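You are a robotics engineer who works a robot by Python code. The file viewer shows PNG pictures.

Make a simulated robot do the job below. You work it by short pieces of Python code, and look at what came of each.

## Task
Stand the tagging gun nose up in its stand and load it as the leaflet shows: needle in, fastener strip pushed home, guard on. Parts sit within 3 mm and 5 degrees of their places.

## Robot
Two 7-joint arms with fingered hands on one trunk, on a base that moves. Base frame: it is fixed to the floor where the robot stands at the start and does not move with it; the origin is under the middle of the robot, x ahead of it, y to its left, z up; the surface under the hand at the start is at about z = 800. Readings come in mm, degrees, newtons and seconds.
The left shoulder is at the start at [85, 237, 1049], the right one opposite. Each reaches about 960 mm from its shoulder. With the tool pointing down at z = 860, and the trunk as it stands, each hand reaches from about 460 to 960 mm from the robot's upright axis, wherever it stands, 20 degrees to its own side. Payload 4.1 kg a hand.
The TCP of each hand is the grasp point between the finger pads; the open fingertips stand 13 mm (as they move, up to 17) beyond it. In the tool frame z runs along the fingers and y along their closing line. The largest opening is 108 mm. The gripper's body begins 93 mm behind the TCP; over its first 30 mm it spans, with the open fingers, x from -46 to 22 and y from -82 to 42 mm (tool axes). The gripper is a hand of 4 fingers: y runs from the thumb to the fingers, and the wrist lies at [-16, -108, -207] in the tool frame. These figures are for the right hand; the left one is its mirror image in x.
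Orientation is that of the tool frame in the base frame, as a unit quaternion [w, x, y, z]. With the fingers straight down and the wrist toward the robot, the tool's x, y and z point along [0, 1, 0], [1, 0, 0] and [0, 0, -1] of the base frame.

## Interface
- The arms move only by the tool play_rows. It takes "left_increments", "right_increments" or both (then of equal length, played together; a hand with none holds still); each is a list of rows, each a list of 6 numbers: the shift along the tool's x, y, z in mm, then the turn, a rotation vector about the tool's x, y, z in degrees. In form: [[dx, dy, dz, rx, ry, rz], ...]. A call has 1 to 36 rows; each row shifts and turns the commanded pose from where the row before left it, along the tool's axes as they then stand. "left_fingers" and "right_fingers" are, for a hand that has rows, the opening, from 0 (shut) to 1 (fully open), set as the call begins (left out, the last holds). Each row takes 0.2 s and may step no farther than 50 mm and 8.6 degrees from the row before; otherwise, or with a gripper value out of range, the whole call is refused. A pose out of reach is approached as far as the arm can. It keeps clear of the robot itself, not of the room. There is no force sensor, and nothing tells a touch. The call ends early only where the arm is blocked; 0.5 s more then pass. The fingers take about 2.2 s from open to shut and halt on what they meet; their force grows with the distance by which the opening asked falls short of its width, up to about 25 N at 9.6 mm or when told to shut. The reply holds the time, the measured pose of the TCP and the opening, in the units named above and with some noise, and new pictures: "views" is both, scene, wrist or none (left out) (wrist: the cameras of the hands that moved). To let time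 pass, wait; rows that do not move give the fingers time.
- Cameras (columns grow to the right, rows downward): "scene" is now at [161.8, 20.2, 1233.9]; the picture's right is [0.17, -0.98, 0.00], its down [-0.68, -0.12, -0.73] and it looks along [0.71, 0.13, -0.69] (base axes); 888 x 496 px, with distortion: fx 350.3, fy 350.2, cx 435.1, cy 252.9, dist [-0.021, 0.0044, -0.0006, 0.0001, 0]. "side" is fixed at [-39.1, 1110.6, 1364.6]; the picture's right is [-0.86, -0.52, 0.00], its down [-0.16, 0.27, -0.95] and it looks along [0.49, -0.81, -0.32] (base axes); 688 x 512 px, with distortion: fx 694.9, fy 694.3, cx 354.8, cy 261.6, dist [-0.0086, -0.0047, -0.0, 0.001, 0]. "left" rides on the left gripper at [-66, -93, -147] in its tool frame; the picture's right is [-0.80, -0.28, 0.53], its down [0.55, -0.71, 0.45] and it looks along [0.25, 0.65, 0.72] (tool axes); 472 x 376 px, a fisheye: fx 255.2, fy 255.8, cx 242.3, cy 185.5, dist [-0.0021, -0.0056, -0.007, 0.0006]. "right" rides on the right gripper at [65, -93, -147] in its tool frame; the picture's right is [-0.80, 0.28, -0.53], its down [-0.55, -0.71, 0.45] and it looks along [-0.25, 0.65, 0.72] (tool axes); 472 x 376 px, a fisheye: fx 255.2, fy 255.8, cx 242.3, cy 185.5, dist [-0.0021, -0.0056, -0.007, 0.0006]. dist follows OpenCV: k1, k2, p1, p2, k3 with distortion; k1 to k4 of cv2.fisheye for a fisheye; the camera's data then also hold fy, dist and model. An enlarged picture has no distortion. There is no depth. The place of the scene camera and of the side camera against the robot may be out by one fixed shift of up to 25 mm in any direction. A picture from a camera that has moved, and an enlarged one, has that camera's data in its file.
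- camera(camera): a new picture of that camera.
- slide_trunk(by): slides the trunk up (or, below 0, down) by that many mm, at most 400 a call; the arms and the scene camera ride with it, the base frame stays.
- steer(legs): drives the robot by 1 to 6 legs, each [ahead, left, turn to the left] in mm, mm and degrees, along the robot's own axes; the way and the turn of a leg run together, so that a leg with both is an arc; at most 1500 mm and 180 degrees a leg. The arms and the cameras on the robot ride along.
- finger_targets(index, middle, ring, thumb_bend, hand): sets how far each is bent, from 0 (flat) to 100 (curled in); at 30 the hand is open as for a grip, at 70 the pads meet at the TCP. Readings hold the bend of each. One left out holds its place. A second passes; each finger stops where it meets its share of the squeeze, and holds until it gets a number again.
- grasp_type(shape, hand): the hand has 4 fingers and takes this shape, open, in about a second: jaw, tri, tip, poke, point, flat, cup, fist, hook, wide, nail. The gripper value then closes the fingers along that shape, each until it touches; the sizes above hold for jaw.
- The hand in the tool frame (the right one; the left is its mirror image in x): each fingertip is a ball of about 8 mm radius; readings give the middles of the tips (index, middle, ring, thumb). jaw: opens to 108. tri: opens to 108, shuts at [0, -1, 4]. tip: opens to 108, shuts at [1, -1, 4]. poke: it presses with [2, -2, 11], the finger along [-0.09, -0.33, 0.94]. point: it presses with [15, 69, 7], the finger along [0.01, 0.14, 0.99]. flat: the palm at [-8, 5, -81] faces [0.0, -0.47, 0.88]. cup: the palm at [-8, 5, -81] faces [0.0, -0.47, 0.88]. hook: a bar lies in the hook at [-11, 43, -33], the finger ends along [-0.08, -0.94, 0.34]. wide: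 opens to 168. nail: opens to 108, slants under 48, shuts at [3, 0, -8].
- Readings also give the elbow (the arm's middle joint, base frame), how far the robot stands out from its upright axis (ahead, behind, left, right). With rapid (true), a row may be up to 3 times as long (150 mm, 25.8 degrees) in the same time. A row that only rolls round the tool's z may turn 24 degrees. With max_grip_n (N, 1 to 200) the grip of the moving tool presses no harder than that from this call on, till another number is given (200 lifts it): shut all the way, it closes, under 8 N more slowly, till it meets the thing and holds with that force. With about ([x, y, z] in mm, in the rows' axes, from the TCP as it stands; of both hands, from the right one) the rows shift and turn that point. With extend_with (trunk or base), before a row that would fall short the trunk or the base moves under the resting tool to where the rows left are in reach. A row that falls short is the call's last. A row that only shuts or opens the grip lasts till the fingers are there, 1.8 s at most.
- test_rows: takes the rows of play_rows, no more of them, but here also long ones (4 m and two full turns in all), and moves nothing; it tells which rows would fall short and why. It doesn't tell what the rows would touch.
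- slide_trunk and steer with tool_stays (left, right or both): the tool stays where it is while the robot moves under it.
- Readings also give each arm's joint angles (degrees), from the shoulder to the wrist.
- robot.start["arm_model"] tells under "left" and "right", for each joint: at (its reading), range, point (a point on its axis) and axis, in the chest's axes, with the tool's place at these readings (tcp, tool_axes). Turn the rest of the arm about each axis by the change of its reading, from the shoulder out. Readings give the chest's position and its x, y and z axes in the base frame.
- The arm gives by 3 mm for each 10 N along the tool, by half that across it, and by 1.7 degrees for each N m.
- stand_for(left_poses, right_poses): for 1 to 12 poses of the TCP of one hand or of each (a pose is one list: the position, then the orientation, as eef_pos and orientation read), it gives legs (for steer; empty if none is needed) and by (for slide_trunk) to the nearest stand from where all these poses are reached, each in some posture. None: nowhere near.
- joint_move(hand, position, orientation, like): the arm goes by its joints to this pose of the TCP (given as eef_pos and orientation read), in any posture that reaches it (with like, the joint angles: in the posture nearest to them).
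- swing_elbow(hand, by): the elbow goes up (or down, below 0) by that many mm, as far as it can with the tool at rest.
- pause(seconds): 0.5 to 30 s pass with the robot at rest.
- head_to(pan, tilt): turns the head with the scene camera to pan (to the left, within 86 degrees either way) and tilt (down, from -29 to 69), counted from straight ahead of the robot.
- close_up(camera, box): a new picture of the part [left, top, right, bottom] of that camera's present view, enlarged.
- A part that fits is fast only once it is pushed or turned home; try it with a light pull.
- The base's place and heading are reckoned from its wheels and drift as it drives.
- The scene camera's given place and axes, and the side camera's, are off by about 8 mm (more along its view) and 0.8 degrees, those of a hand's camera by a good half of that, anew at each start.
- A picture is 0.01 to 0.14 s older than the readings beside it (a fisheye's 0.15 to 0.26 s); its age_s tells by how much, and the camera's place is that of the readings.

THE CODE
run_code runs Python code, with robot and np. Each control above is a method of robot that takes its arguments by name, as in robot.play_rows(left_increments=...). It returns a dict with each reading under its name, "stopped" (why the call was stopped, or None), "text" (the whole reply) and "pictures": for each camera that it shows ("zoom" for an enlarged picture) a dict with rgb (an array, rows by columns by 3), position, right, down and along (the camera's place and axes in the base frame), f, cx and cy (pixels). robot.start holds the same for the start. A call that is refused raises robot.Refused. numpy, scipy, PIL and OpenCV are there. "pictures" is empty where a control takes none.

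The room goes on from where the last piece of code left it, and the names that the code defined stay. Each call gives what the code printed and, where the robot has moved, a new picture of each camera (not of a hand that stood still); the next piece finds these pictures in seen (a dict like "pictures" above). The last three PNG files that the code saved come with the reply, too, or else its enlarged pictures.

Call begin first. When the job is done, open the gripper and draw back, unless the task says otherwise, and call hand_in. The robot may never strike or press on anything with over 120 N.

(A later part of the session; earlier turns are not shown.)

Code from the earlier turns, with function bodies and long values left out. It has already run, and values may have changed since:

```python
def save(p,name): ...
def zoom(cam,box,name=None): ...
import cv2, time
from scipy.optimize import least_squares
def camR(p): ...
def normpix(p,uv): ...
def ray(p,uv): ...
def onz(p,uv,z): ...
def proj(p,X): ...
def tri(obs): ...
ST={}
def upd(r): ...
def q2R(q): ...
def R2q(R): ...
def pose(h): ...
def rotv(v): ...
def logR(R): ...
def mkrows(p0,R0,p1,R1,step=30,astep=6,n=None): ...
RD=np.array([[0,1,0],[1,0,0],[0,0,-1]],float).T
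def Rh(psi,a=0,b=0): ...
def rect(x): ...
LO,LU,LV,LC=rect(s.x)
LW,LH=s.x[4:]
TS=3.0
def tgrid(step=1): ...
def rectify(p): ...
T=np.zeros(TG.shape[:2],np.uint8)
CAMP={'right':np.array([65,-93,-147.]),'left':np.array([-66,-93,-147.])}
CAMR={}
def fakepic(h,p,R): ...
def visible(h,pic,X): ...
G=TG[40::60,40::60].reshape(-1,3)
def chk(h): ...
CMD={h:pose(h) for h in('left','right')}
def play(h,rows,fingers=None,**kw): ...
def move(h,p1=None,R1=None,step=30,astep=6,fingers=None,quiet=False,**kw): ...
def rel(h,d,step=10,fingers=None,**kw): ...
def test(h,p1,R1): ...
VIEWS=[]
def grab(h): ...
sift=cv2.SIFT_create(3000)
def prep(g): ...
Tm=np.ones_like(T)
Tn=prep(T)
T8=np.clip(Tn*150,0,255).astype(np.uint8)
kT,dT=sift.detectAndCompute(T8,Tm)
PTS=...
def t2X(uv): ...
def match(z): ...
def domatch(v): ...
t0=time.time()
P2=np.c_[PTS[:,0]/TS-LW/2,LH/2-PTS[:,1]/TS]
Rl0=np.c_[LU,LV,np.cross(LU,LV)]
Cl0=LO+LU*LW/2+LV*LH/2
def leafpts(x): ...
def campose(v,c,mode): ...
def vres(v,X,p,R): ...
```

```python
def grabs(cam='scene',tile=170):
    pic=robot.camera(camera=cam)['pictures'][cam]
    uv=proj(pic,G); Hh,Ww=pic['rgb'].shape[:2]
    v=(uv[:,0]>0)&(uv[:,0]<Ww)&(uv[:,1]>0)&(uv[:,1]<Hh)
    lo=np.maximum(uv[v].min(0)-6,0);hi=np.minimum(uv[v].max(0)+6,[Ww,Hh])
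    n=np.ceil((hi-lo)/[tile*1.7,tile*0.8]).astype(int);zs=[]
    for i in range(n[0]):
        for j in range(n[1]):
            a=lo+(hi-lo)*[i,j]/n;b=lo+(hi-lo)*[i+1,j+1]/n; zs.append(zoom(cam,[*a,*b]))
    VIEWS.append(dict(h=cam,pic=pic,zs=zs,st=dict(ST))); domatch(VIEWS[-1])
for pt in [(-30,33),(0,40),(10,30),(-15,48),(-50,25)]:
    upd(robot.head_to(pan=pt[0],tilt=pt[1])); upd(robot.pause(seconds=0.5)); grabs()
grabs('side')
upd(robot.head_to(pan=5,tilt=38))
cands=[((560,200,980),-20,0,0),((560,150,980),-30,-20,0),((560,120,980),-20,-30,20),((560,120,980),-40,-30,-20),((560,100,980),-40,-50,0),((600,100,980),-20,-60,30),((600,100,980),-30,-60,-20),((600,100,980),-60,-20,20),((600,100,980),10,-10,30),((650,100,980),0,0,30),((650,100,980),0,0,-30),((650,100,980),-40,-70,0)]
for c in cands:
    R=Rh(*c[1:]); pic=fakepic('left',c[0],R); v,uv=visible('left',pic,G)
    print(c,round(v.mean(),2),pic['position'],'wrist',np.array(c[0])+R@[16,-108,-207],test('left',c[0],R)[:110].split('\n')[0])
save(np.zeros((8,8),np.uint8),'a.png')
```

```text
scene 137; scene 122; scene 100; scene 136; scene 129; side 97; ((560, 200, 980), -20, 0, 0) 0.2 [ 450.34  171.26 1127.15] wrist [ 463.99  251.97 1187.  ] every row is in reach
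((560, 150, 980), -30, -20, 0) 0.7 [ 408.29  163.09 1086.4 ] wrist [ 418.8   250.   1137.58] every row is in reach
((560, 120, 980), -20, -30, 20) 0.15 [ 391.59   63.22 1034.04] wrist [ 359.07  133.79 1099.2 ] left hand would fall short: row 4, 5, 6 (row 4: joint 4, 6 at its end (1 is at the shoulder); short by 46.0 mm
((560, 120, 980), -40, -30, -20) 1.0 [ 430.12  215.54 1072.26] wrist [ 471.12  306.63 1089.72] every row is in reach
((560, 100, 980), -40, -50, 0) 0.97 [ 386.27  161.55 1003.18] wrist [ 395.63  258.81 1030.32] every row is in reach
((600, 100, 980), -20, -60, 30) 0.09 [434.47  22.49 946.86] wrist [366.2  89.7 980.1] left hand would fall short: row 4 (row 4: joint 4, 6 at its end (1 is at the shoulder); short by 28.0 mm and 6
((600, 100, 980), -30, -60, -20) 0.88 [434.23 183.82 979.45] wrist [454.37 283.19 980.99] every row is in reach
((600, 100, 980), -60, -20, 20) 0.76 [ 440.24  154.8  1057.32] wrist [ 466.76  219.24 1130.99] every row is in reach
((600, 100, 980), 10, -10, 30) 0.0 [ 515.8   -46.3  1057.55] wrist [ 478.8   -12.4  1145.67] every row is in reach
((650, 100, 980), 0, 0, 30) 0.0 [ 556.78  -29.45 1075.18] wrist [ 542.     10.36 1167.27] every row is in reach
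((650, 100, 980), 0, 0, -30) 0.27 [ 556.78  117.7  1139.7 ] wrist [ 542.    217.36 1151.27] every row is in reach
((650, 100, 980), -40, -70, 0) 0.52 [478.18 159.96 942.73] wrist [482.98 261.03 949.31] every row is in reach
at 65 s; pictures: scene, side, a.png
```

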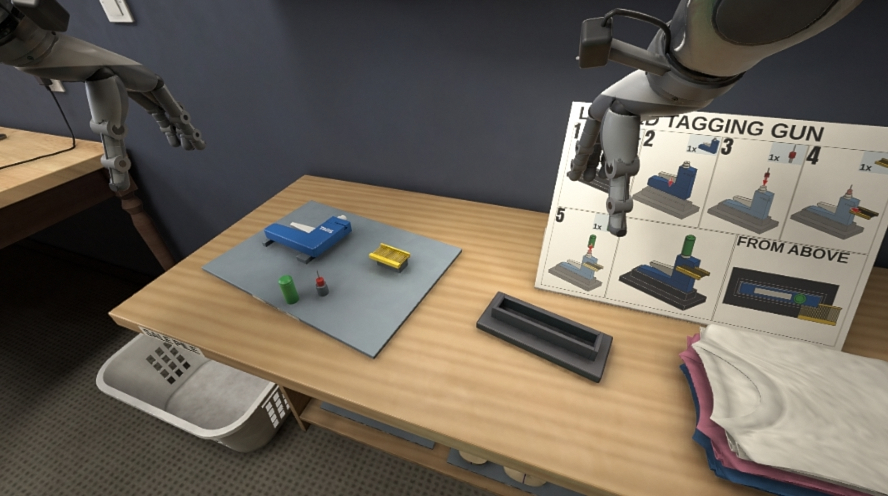

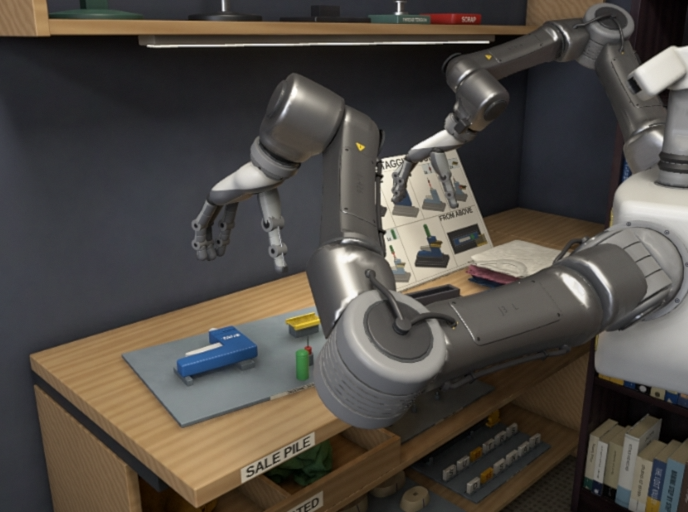

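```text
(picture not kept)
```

```python
def go(h,p,R,**kw):
    CMD[h]=pose(h)
    t=test(h,p,R)
    if not t.startswith('every'): print('NOT IN REACH',t[:300]); return False
    r=move(h,p,R,**kw); return not r['stopped']
for c in [((560,150,990),-30,-20,0),((560,120,990),-40,-30,-20),((560,100,1000),-40,-50,0),((600,100,1020),-30,-55,-25),((600,100,990),-60,-20,20),((600,100,990),-70,5,0),((620,100,990),-30,5,-30)]:
    if go('left',c[0],Rh(*c[1:])): grab('left'); domatch(VIEWS[-1]); print(ST['stands out'])
    if ST['left_elbow'][2]<950: break
save(np.zeros((8,8),np.uint8),'a.png')
```

```text
left at [560.7 148.5 991. ] err [ 0.7 -1.5  1. ] ang [ 0.11 -0.1  -0.02] w 107.6 elbow [331.6, 512.7, 951.4]
15 4 camoff [ -65.54  -91.66 -149.43] world [0.6  0.18 2.74] read-cmd [ 0.8 -1.5  1. ] chest [3.3, -0.0, 1043.4]
left 132; [637.0, 289.0, 595.0, 518.0]
left at [558.6 120.7 990.7] err [-1.4  0.7  0.7] ang [ 0.07 -0.18 -0.12] w 107.6 elbow [295.8, 520.9, 893.9]
16 4 camoff [ -66.37  -91.69 -147.7 ] world [ 0.49 -0.56  1.33] read-cmd [-1.4  0.7  0.5] chest [3.3, 0.2, 1043.4]
left 127; [634.0, 289.0, 600.0, 518.0]
at 71 s; pictures: scene, left, side, a.png
```

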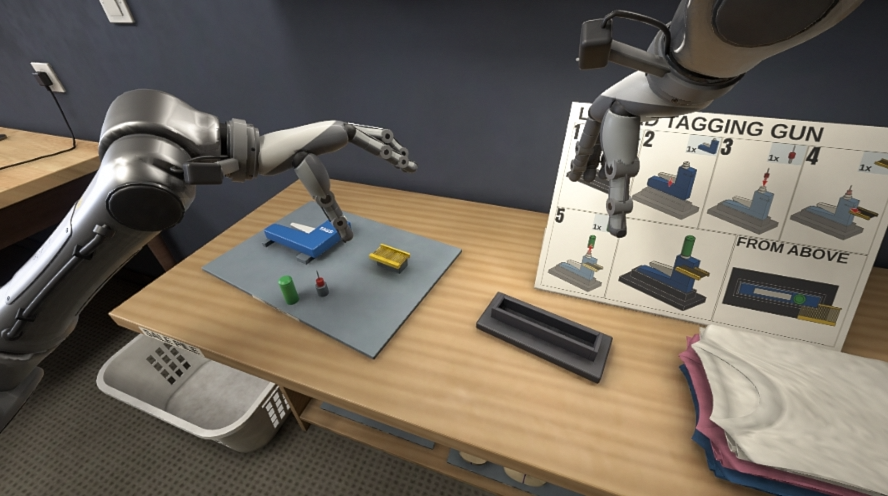

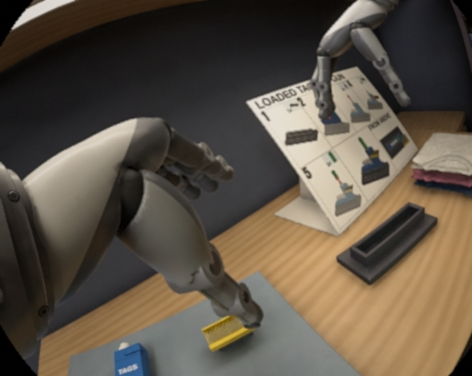

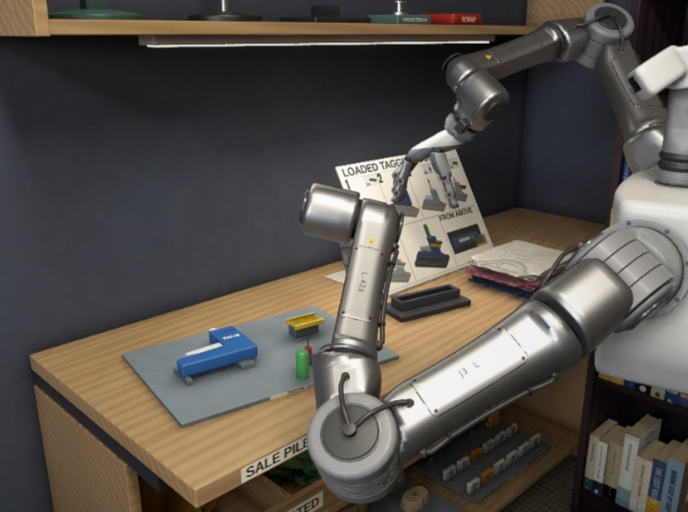

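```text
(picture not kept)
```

```python
r=upd(robot.swing_elbow(hand='left',by=200)); print(ST['left_elbow'],ST['left_joint angles'])
for c in [((560,100,1000),-40,-50,0),((600,100,1020),-30,-55,-25),((600,100,990),-60,-20,20),((600,100,990),-70,5,0),((620,100,990),-30,5,-30)]:
    if go('left',c[0],Rh(*c[1:])): grab('left'); domatch(VIEWS[-1]); print(ST['stands out'])
    if ST['left_elbow'][2]<950: break
save(np.zeros((8,8),np.uint8),'a.png')
```

```text
[257.4, 577.1, 1090.0] [62.9, 83.1, -58.6, 136.1, 62.9, -19.5, 51.1]
left at [ 560.1  101.3 1001.1] err [0.1 1.3 1.1] ang [-0.07 -0.13 -0.08] w 108.0 elbow [273.0, 548.3, 925.9]
17 4 camoff [ -66.05  -92.93 -149.5 ] world [-1.46  1.18  1.66] read-cmd [ 0.5 -1.6  0.4] chest [4.0, 0.3, 1040.8]
left 136; [621.0, 289.0, 626.0, 516.0]
at 75 s; pictures: scene, left, side, a.png
```

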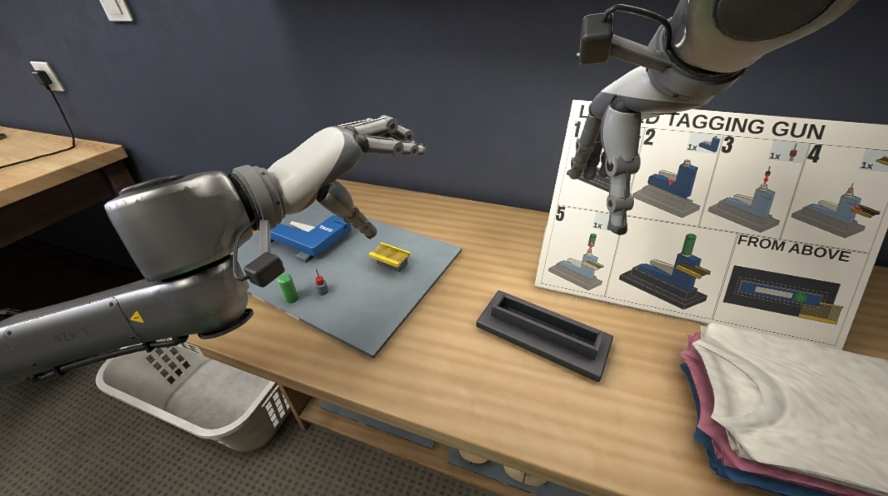

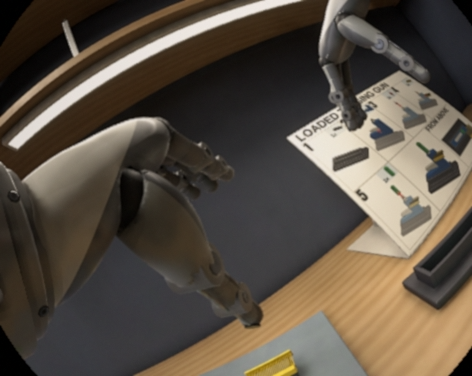

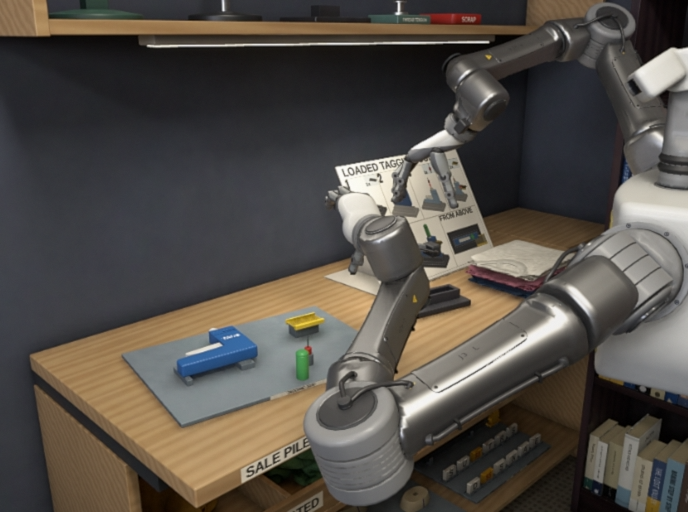

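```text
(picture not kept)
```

```python
for c in [((600,100,1000),-60,-20,20),((600,100,990),-70,5,0),((620,100,990),-30,5,-30),((600,100,990),-45,-10,0)]:
    if go('left',c[0],Rh(*c[1:])): grab('left'); domatch(VIEWS[-1]); print(ST['stands out'])
    if ST['left_elbow'][2]<900: break
save(np.zeros((8,8),np.uint8),'a.png')
```

```text
left at [599.2 102.5 999.2] err [-0.8  2.5 -0.8] ang [-0.02  0.11  0.46] w 108.0 elbow [330.1, 532.9, 1107.8]
18 4 camoff [ -66.63  -91.66 -148.85] world [-0.67 -1.26  1.89] read-cmd [-1.1  2.5 -0.5] chest [3.8, 0.9, 1040.9]
left 124; [661.0, 289.0, 602.0, 516.0]
left at [601.5 100.  990.1] err [1.5 0.  0.1] ang [ 0.01 -0.05 -0.29] w 108.0 elbow [379.8, 465.4, 1163.3]
19 4 camoff [ -65.16  -92.63 -149.16] world [ 0.97 -0.23  2.12] read-cmd [1.7 0.2 0.2] chest [4.1, 0.7, 1040.9]
left 109; [664.0, 289.0, 532.0, 516.0]
left at [619.4  98.6 988.8] err [-0.6 -1.4 -1.2] ang [ 0.01  0.14 -0.06] w 108.0 elbow [357.4, 495.0, 1156.6]
20 4 camoff [ -66.88  -92.31 -150.15] world [1.24 0.22 3.1 ] read-cmd [-0.7 -1.5 -1.2] chest [4.1, 0.9, 1040.5]
left 121; [711.0, 289.0, 567.0, 516.0]
left at [601.1 100.  992.8] err [1.1 0.  2.8] ang [-0.07  0.01 -0.01] w 108.0 elbow [337.2, 511.2, 1166.7]
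21 3 camoff [ -64.48  -92.55 -149.35] world [1.1  1.05 2.39] read-cmd [-0.1  0.2  0.4] chest [4.5, 0.6, 1041.9]
left 124; [677.0, 289.0, 585.0, 516.0]
at 84 s; pictures: scene, left, side, a.png
```

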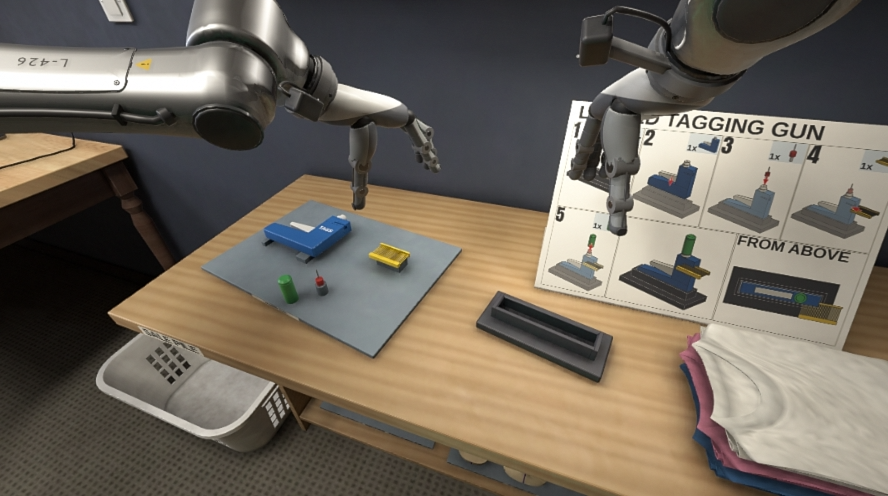

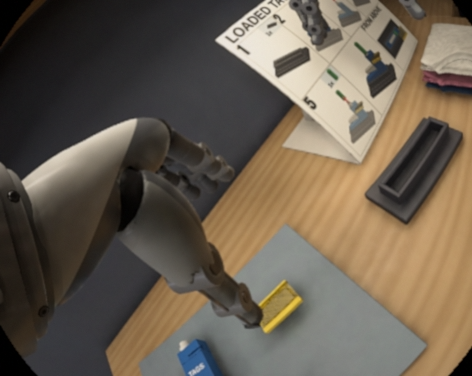

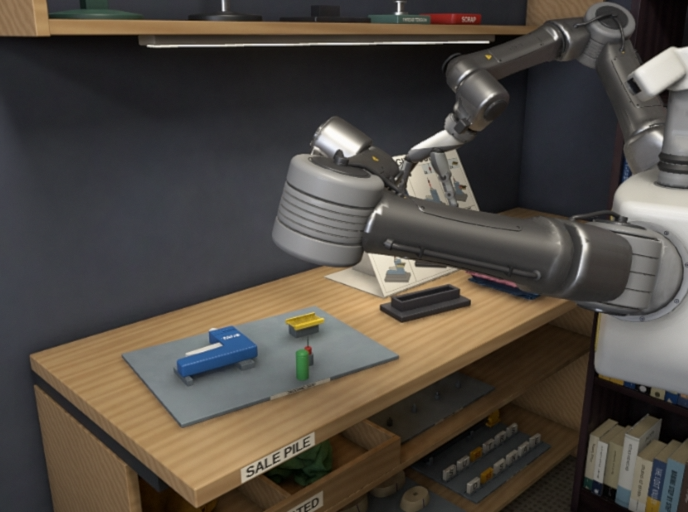

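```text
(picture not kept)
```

```python
from scipy.sparse import lil_matrix
NOM={'right':np.array([65,-93,-147.]),'left':np.array([-66,-93,-147.])}
CI={'right':11,'left':17,'scene':23,'side':29}
def cp(v,x,mode):
    h=v['h'];c=x[CI[h]:CI[h]+6];R=camR(v['pic']);p=np.array(v['pic']['position'],float)
    if h in NOM:
        pt=v['p']+R@CAMR[h].T@NOM[h]; p=mode*pt+(1-mode)*p
    p=p+R@c[:3]
    if h=='scene': p=p+x[35:38]
    return p,R@rotv(c[3:])
def BA(mode):
    N=len(VIEWS)
    def f(x):
        X=leafpts(x);out=[]
        for k,v in enumerate(VIEWS):
            p,R=cp(v,x,mode);d=x[38+6*k:44+6*k]
            out.append(vres(v,X,p+d[:3],rotv(d[3:])@R)/0.4); out.append(d/[1,1,1,.1,.1,.1])
        out.append(x[11:23]/([5,5,5,.6,.6,.6]*2)); out.append(x[23:29]/[8,8,12,.8,.8,.8]);out.append(x[29:35]/[25,25,25,.8,.8,.8]);out.append(x[35:38]/20)
        return np.concatenate(out)
    x0=np.zeros(38+6*N);x0[:3]=[-26,13,-13];x0[6:8]=-0.05
    s=least_squares(f,x0,x_scale=np.r_[np.ones(6),[0.01]*5,np.ones(27+6*N)],max_nfev=12)
    x=s.x;D=x[38:].reshape(-1,6)
    print('mode',mode,'cost',s.cost,'leaf',x[:6],LW*(1+x[6]),LH*(1+x[7]))
    cov=np.sqrt(np.diag(np.linalg.inv(s.jac.T@s.jac)))
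    for h in CI: print(h,x[CI[h]:CI[h]+6],'+-',cov[CI[h]:CI[h]+6],'rms',np.sqrt((D[[v['h']==h for v in VIEWS]]**2).mean(0)))
    print('shift',x[35:38]); return x
t0=time.time()
xb={m:BA(m) for m in (0,0.5,1)};print(time.time()-t0)
```

```text
mode 0 cost 169.48250224055914 leaf [-25.1   13.84 -11.95  -1.24  -1.43  -0.69] 420.39955178489356 299.7789414062876
right [-0.67 -0.71  0.36 -0.1  -0.41  0.86] +- [0.7  0.62 0.93 0.06 0.06 0.06] rms [0.48 0.45 0.42 0.06 0.05 0.05]
left [ 5.63  1.94 -3.82  0.09 -0.01 -0.5 ] +- [0.72 0.75 1.17 0.06 0.06 0.06] rms [0.64 0.87 0.43 0.06 0.06 0.05]
scene [ 3.23  6.69  8.05  0.03 -0.61  0.67] +- [1.38 2.88 2.25 0.07 0.08 0.07] rms [0.15 0.04 0.09 0.01 0.01 0.02]
side [ 7.57 19.56  3.08  0.02  0.32 -0.12] +- [2.59 2.67 5.5  0.13 0.13 0.12] rms [0.01 0.   0.03 0.   0.   0.  ]
shift [ -5.27  -1.31 -16.71]
mode 0.5 cost 166.2551624834853 leaf [-25.55  13.08 -11.92  -1.23  -1.44  -0.69] 421.36643028680135 300.46785437331425
right [-0.7  -1.17  0.09 -0.09 -0.4   0.86] +- [0.7  0.62 0.93 0.06 0.06 0.06] rms [0.39 0.2  0.18 0.05 0.05 0.05]
left [ 5.13  1.33 -5.29  0.1  -0.01 -0.5 ] +- [0.73 0.75 1.17 0.06 0.06 0.06] rms [0.63 0.53 0.48 0.06 0.06 0.04]
scene [ 3.24  6.63  8.32  0.03 -0.61  0.67] +- [1.38 2.88 2.25 0.07 0.08 0.07] rms [0.16 0.04 0.09 0.01 0.01 0.02]
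side [ 7.86 19.87 -0.25  0.03  0.32 -0.12] +- [2.6  2.68 5.5  0.13 0.13 0.12] rms [0.02 0.   0.03 0.   0.   0.  ]
shift [ -7.03  -1.23 -15.96]
mode 1 cost 169.46805628507468 leaf [-26.    12.31 -11.89  -1.23  -1.44  -0.69] 422.33503092512325 301.15798952092496
right [-0.72 -1.64 -0.17 -0.09 -0.4   0.86] +- [0.7  0.62 0.93 0.06 0.06 0.06] rms [0.51 0.53 0.36 0.05 0.05 0.05]
left [ 4.62  0.71 -6.77  0.11 -0.01 -0.51] +- [0.73 0.75 1.17 0.06 0.06 0.06] rms [0.75 0.47 0.6  0.06 0.06 0.04]
scene [ 3.24  6.57  8.6   0.04 -0.6   0.67] +- [1.38 2.88 2.25 0.07 0.08 0.07] rms [0.16 0.04 0.09 0.01 0.01 0.02]
side [ 8.14 20.18 -3.58  0.03  0.33 -0.12] +- [2.6  2.68 5.5  0.13 0.13 0.12] rms [0.02 0.01 0.03 0.   0.   0.  ]
shift [ -8.79  -1.16 -15.22]
18.44820785522461
at 84 s; pictures: none, as the robot has not moved
```

```python
XC=xb[0.5]
def fix(pic,h):
    v=dict(h=h,pic=pic)
    if h in NOM: v['p']=pose(h)[0]
    p,R=cp(v,XC,0.5); q=dict(pic); q.update(position=p,right=R[:,0],down=R[:,1],along=R[:,2],h=h)
    if h in NOM: q['tool']=toolpose(h,pic)
    return q
def toolpose(h,pic=None):
    if pic is None: pic=robot.camera(camera=h)['pictures'][h]
    R=camR(pic)@CAMR[h].T; return 0.5*(pose(h)[0]+pic['position']-R@NOM[h]),R
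_full={}
def full(h):
    key=(h,ST['t'])
    if key not in _full: _full[key]=robot.camera(camera=h)['pictures'][h]
    return _full[key]
def look(h,X,size,name=None):
    "corrected close-up about size mm wide round point X"
    raw=full(h); p=fix(raw,h); uv=proj(p,X)[0]; d=np.linalg.norm(np.array(X)-p['position'])
    Hh,Ww=raw['rgb'].shape[:2]; a=size/d*raw['f']/2
    if h not in NOM: a/=max(0.5,np.dot(np.array(X)-p['position'],p['along'])/d)**1.5
    b=a if h in NOM else a*Hh/Ww
    box=[max(uv[0]-a,0),max(uv[1]-b,0),min(uv[0]+a,Ww),min(uv[1]+b,Hh)]
    z=fix(zoom(h,box),h)
    if name: save(z,name)
    return z
def show(zs,name,fn=None,gamma=1.0,scale=None):
    ims=[]
    for z in zs:
        im=np.ascontiguousarray((255*(z['rgb']/255.)**gamma).astype(np.uint8))
        if fn: fn(z,im)
        ims.append(im)
    Hh=max(i.shape[0] for i in ims)
    save(np.hstack([np.pad(i,((0,Hh-i.shape[0]),(0,0),(0,0))) for i in ims]),name)
upd(robot.head_to(pan=28,tilt=35)); upd(robot.pause(seconds=0.6))
GC=[680,320,825]
g1=look('scene',GC,200,'a.png'); g2=look('side',GC,200,'b.png'); g3=look('right',GC,200,'c.png')
print(g1['f'],g2['f'],g3['f'])
```

```text
3148.9 3918.5 264.7
at 86 s; pictures: scene, side, a.png, b.png, c.png
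```

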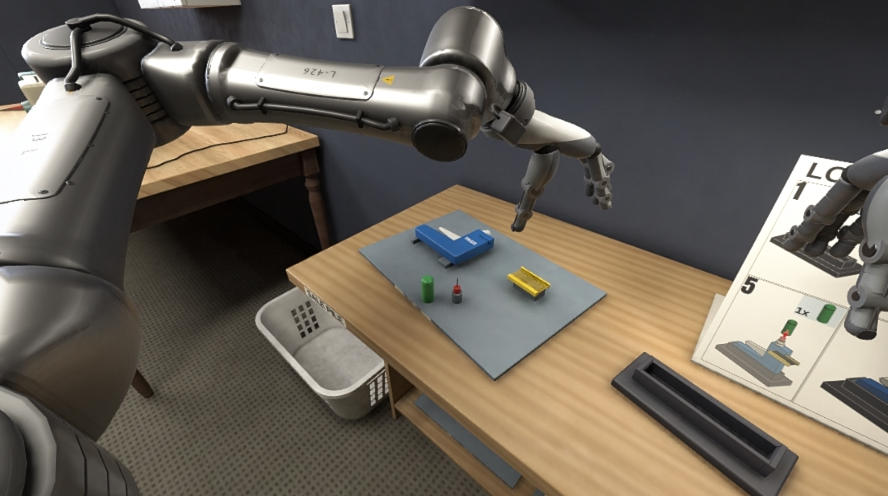

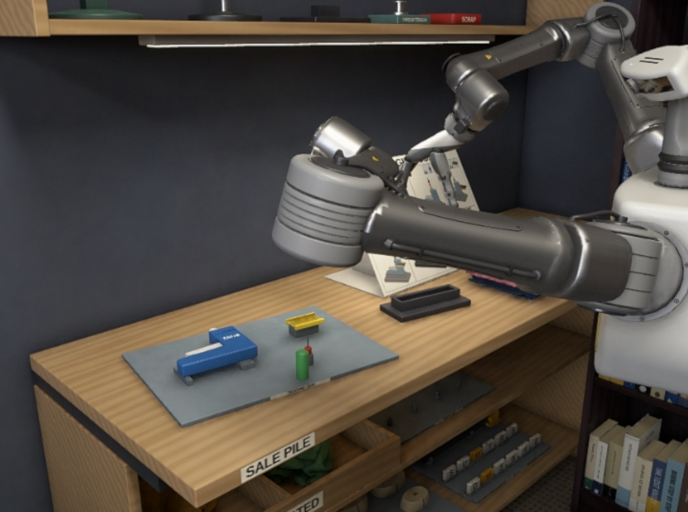

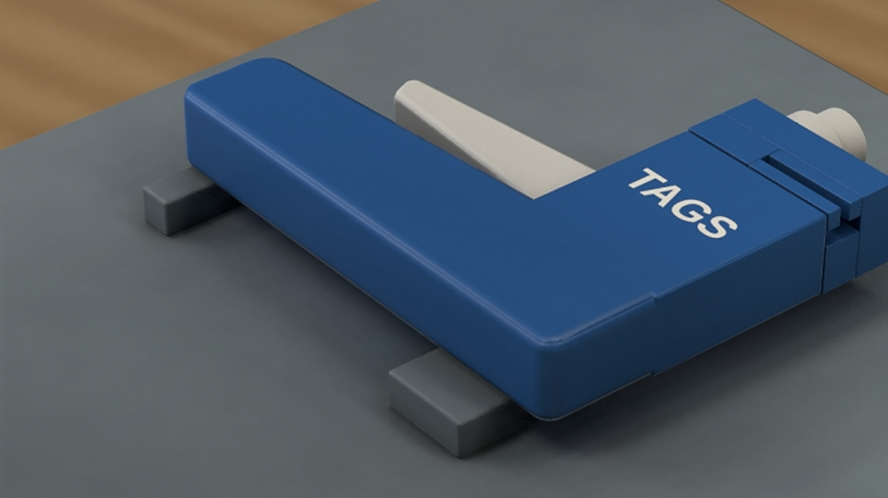

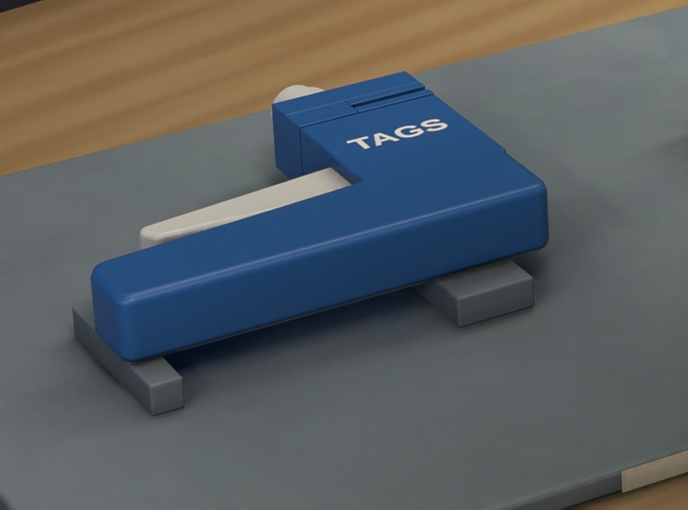

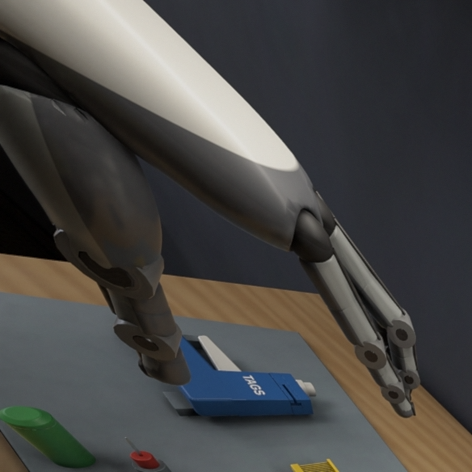

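```python
def viewpose(h,X,R,off):
    return np.array(X,float)-R@np.array(off,float)
GC=np.array([690,310,828.])
R=Rh(-30,0,0); p=viewpose('left',GC,R,[-70,50,100]); print(p)
go('left',p+[0,0,30],R); go('left',p,R); upd(robot.pause(seconds=1))
g4=look('left',GC,190,'a.png'); g4b=look('left',[725,255,828],70,'b.png')
g1b=look('scene',[725,255,828],90,'c.png')
```

```text
[681.7  395.62 928.  ]
left at [682.6 396.1 959.5] err [0.9  0.48 1.5 ] ang [-0.02  0.26 -0.1 ] w 108.0 elbow [261.7, 565.7, 1157.7]
left at [680.9 394.7 927. ] err [-0.8  -0.92 -1.  ] ang [ 0.21 -0.14 -0.1 ] w 108.0 elbow [263.2, 567.7, 1147.3]
at 91 s; pictures: scene, left, side, a.png, b.png, c.png
```

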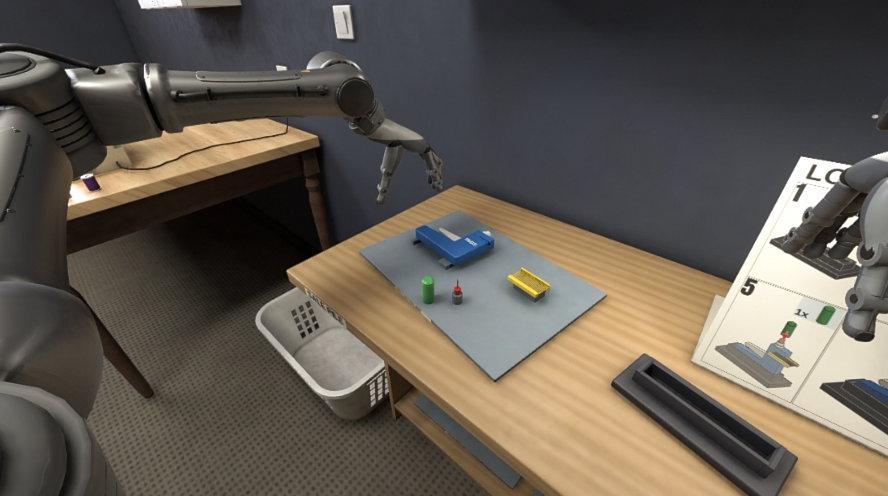

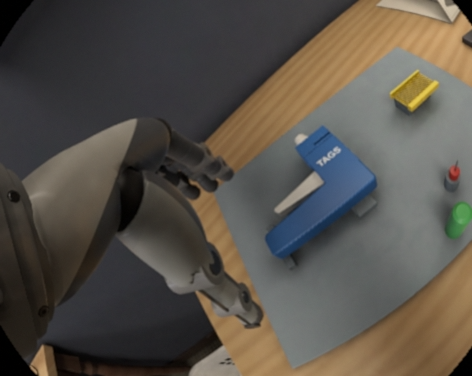

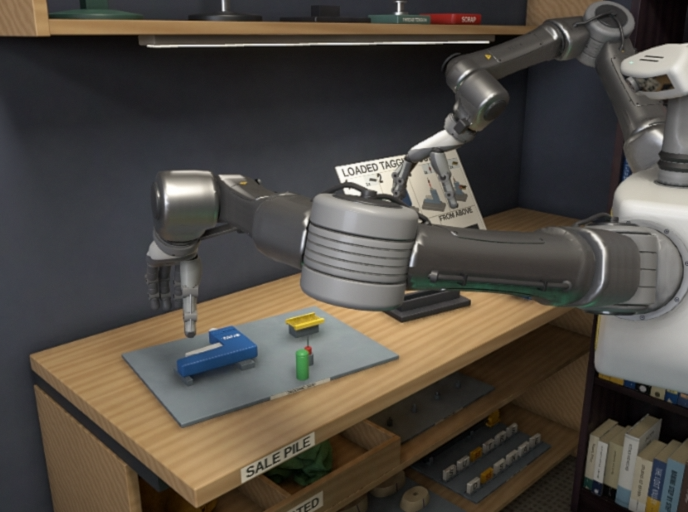

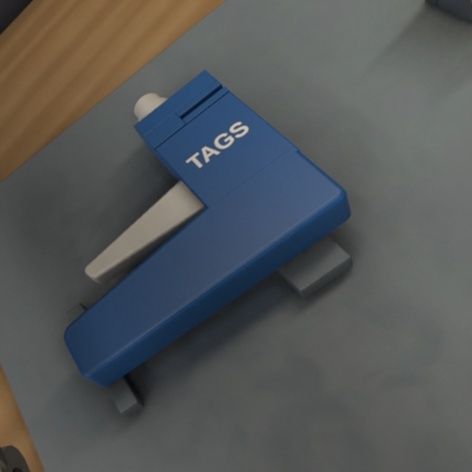

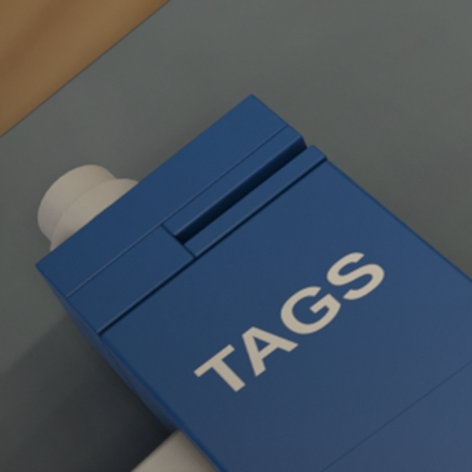

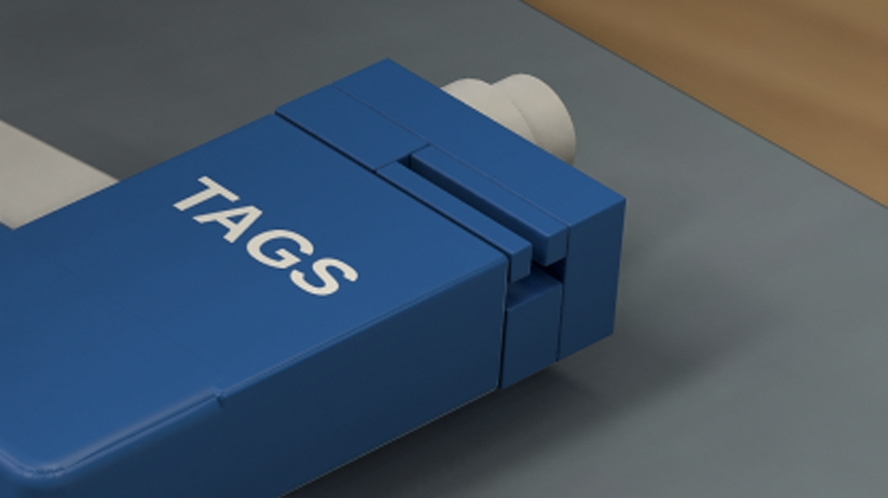

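```python
A,e=tri([(g4b,(35,265)),(g1b,(387,58)),(g2,(272,104))]);print('A',A,e)
B,e=tri([(g4b,(251,94)),(g1b,(627,198)),(g2,(406,71))]);print('B',B,e)
C,e=tri([(g4,(207,205)),(g1,(534,199)),(g2,(352,183))]);print('C',C,e)
print('rest',tri([(g4,(302,293)),(g1,(388,372)),(g2,(459,298))]),tri([(g4,(352,258)),(g1,(460,424)),(g2,(534,278))]),tri([(g1,(460,458)),(g2,(534,307))]))
print('AB',np.linalg.norm(B-A),np.degrees(np.arctan2(*(B-A)[[1,0]])),'AC',np.degrees(np.arctan2(*(A-C)[[1,0]])),np.linalg.norm(A-C))
def ortho(z,O,ex,ey,xr,yr,s=6,grid=10,gamma=0.8):
    xs=np.arange(xr[0],xr[1],1/s);ys=np.arange(yr[1],yr[0],-1/s);uu,vv=np.meshgrid(xs,ys)
    X=np.array(O)+uu[...,None]*np.array(ex)+vv[...,None]*np.array(ey)
    uv=proj(z,X.reshape(-1,3)).reshape(*uu.shape,2).astype(np.float32)
    im=cv2.remap(z['rgb'],uv[...,0],uv[...,1],cv2.INTER_CUBIC); im=np.ascontiguousarray((255*(im/255.)**gamma).astype(np.uint8))
    if grid:
        ov=im.copy()
        for x in np.arange(np.ceil(xr[0]/grid)*grid,xr[1],grid):
            u=int(round((x-xr[0])*s));cv2.line(ov,(u,0),(u,im.shape[0]),(255,255,255),1);cv2.putText(im,'%g'%x,(u+2,12),0,0.4,(255,255,0),1);cv2.putText(ov,'%g'%x,(u+2,12),0,0.4,(255,255,0),1)
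        for y in np.arange(np.ceil(yr[0]/grid)*grid,yr[1],grid):
            v=int(round((yr[1]-y)*s));cv2.line(ov,(0,v),(im.shape[1],v),(255,255,255),1);cv2.putText(im,'%g'%y,(2,v-2),0,0.4,(255,255,0),1);cv2.putText(ov,'%g'%y,(2,v-2),0,0.4,(255,255,0),1)
        im=cv2.addWeighted(im,0.72,ov,0.28,0)
    return im
gl=(B-A);gl[2]=0;gl/=np.linalg.norm(gl);gu=np.cross([0,0,1],gl)
save(ortho(g4,B,gl,gu,(-150,15),(-100,25)),'a.png')
save(ortho(g1b,B,gu,[0,0,1],(-30,8),(-28,5),s=20,grid=5),'b.png')
```

```text
A [748.44 273.69 839.89] [0.56, 0.24, 0.41]
B [729.58 231.94 839.9 ] [0.55, 0.32, 0.29]
C [689.13 301.7  838.57] [2.14, 0.31, 2.09]
rest (array([640.59, 314.39, 818.24]), [1.04, 0.7, 0.71]) (array([630.8 , 291.99, 818.01]), [0.94, 0.78, 0.4]) (array([632.03, 291.86, 808.28]), [0.16, 0.16])
AB 45.81447556747082 -114.31425704204418 AC -25.277373229650006 65.61022450287196
at 91 s; pictures: a.png, b.png
```

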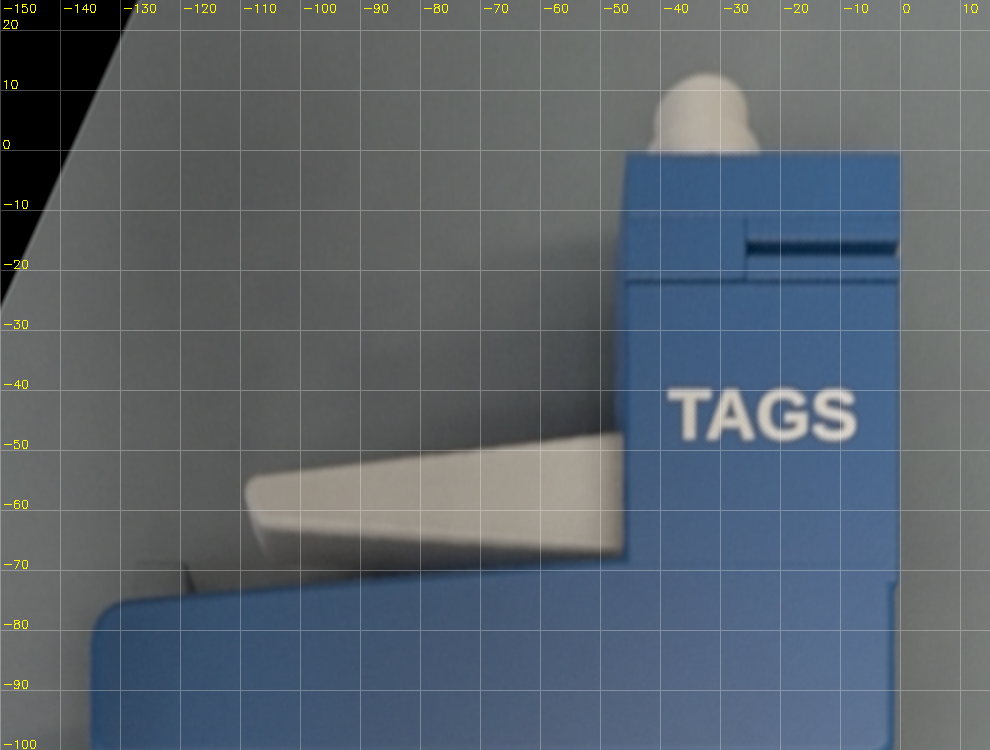

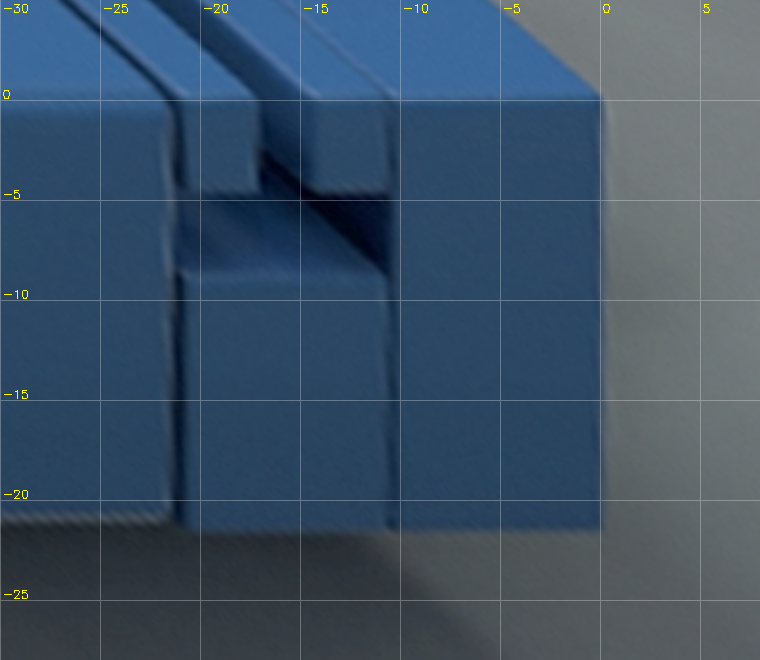

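```python
show([g4],'x.png')
a=ortho(g4,B,gl,gu,(-150,15),(-125,-60),s=6); b=ortho(g1,B,gl,gu,(-150,15),(-125,-60),s=6); save(np.vstack([a,b]),'a.png')
SC=onz(fix(full('scene'),'scene'),(528,281),830);NC=onz(fix(full('scene'),'scene'),(457,290),835);DC=onz(fix(full('scene'),'scene'),(428,288),835);print(SC,NC,DC)
s1=look('scene',SC,110,'b.png'); n1=look('scene',(NC+DC)/2,130,'c.png')
s2=look('side',SC,130); n2=look('side',(NC+DC)/2,130)
```

```text
[644.04 137.56 830.  ] [561.21 235.68 835.  ] [543.57 281.57 835.  ]
at 91 s; pictures: a.png, b.png, c.png
```

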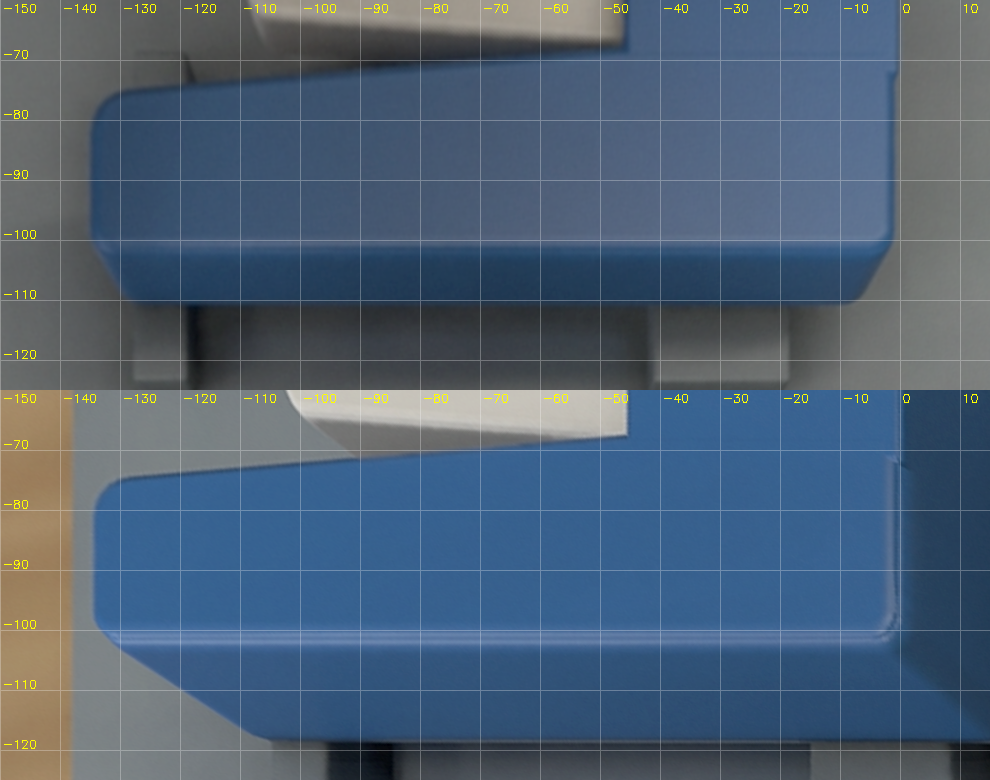

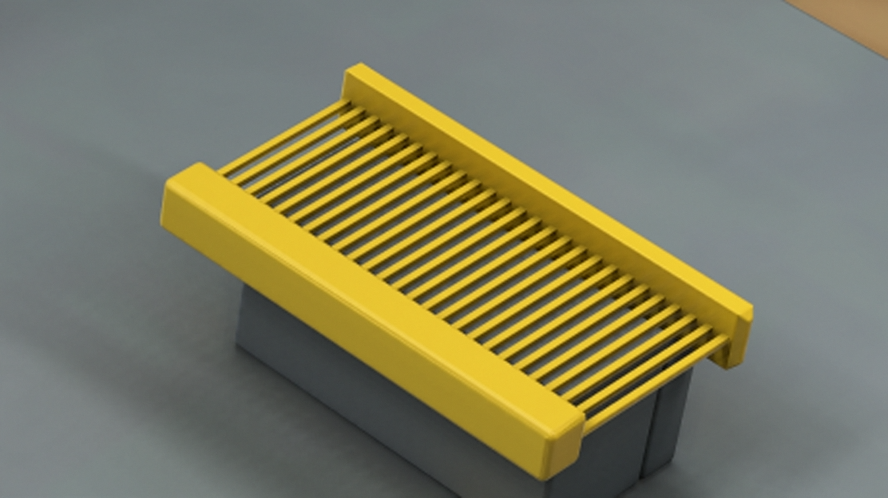

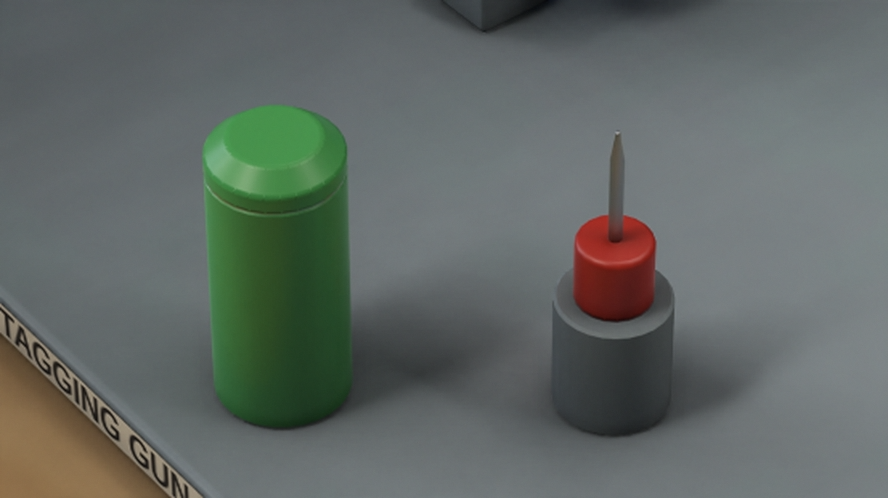

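```python
R=Rh(-50,0,0); p=viewpose('left',SC,R,[-60,40,85]); print(p)
go('left',p+[0,0,20],R); go('left',p,R); upd(robot.pause(seconds=1))
s3=look('left',SC,85); n3=look('left',(NC+DC)/2,100)
show([s3,n3],'a.png',gamma=0.8); show([s2,n2],'b.png',gamma=0.8)
```

```text
[664.29 206.77 915.  ]
left at [664.  204.6 934.8] err [-0.29 -2.17 -0.2 ] ang [-0.14 -0.29 -0.01] w 108.0 elbow [337.0, 516.9, 1148.7]
left at [664.9 209.  916.7] err [0.61 2.23 1.7 ] ang [-0.09  0.58 -0.01] w 108.0 elbow [337.5, 519.4, 1147.3]
at 95 s; pictures: scene, left, side, a.png, b.png
```

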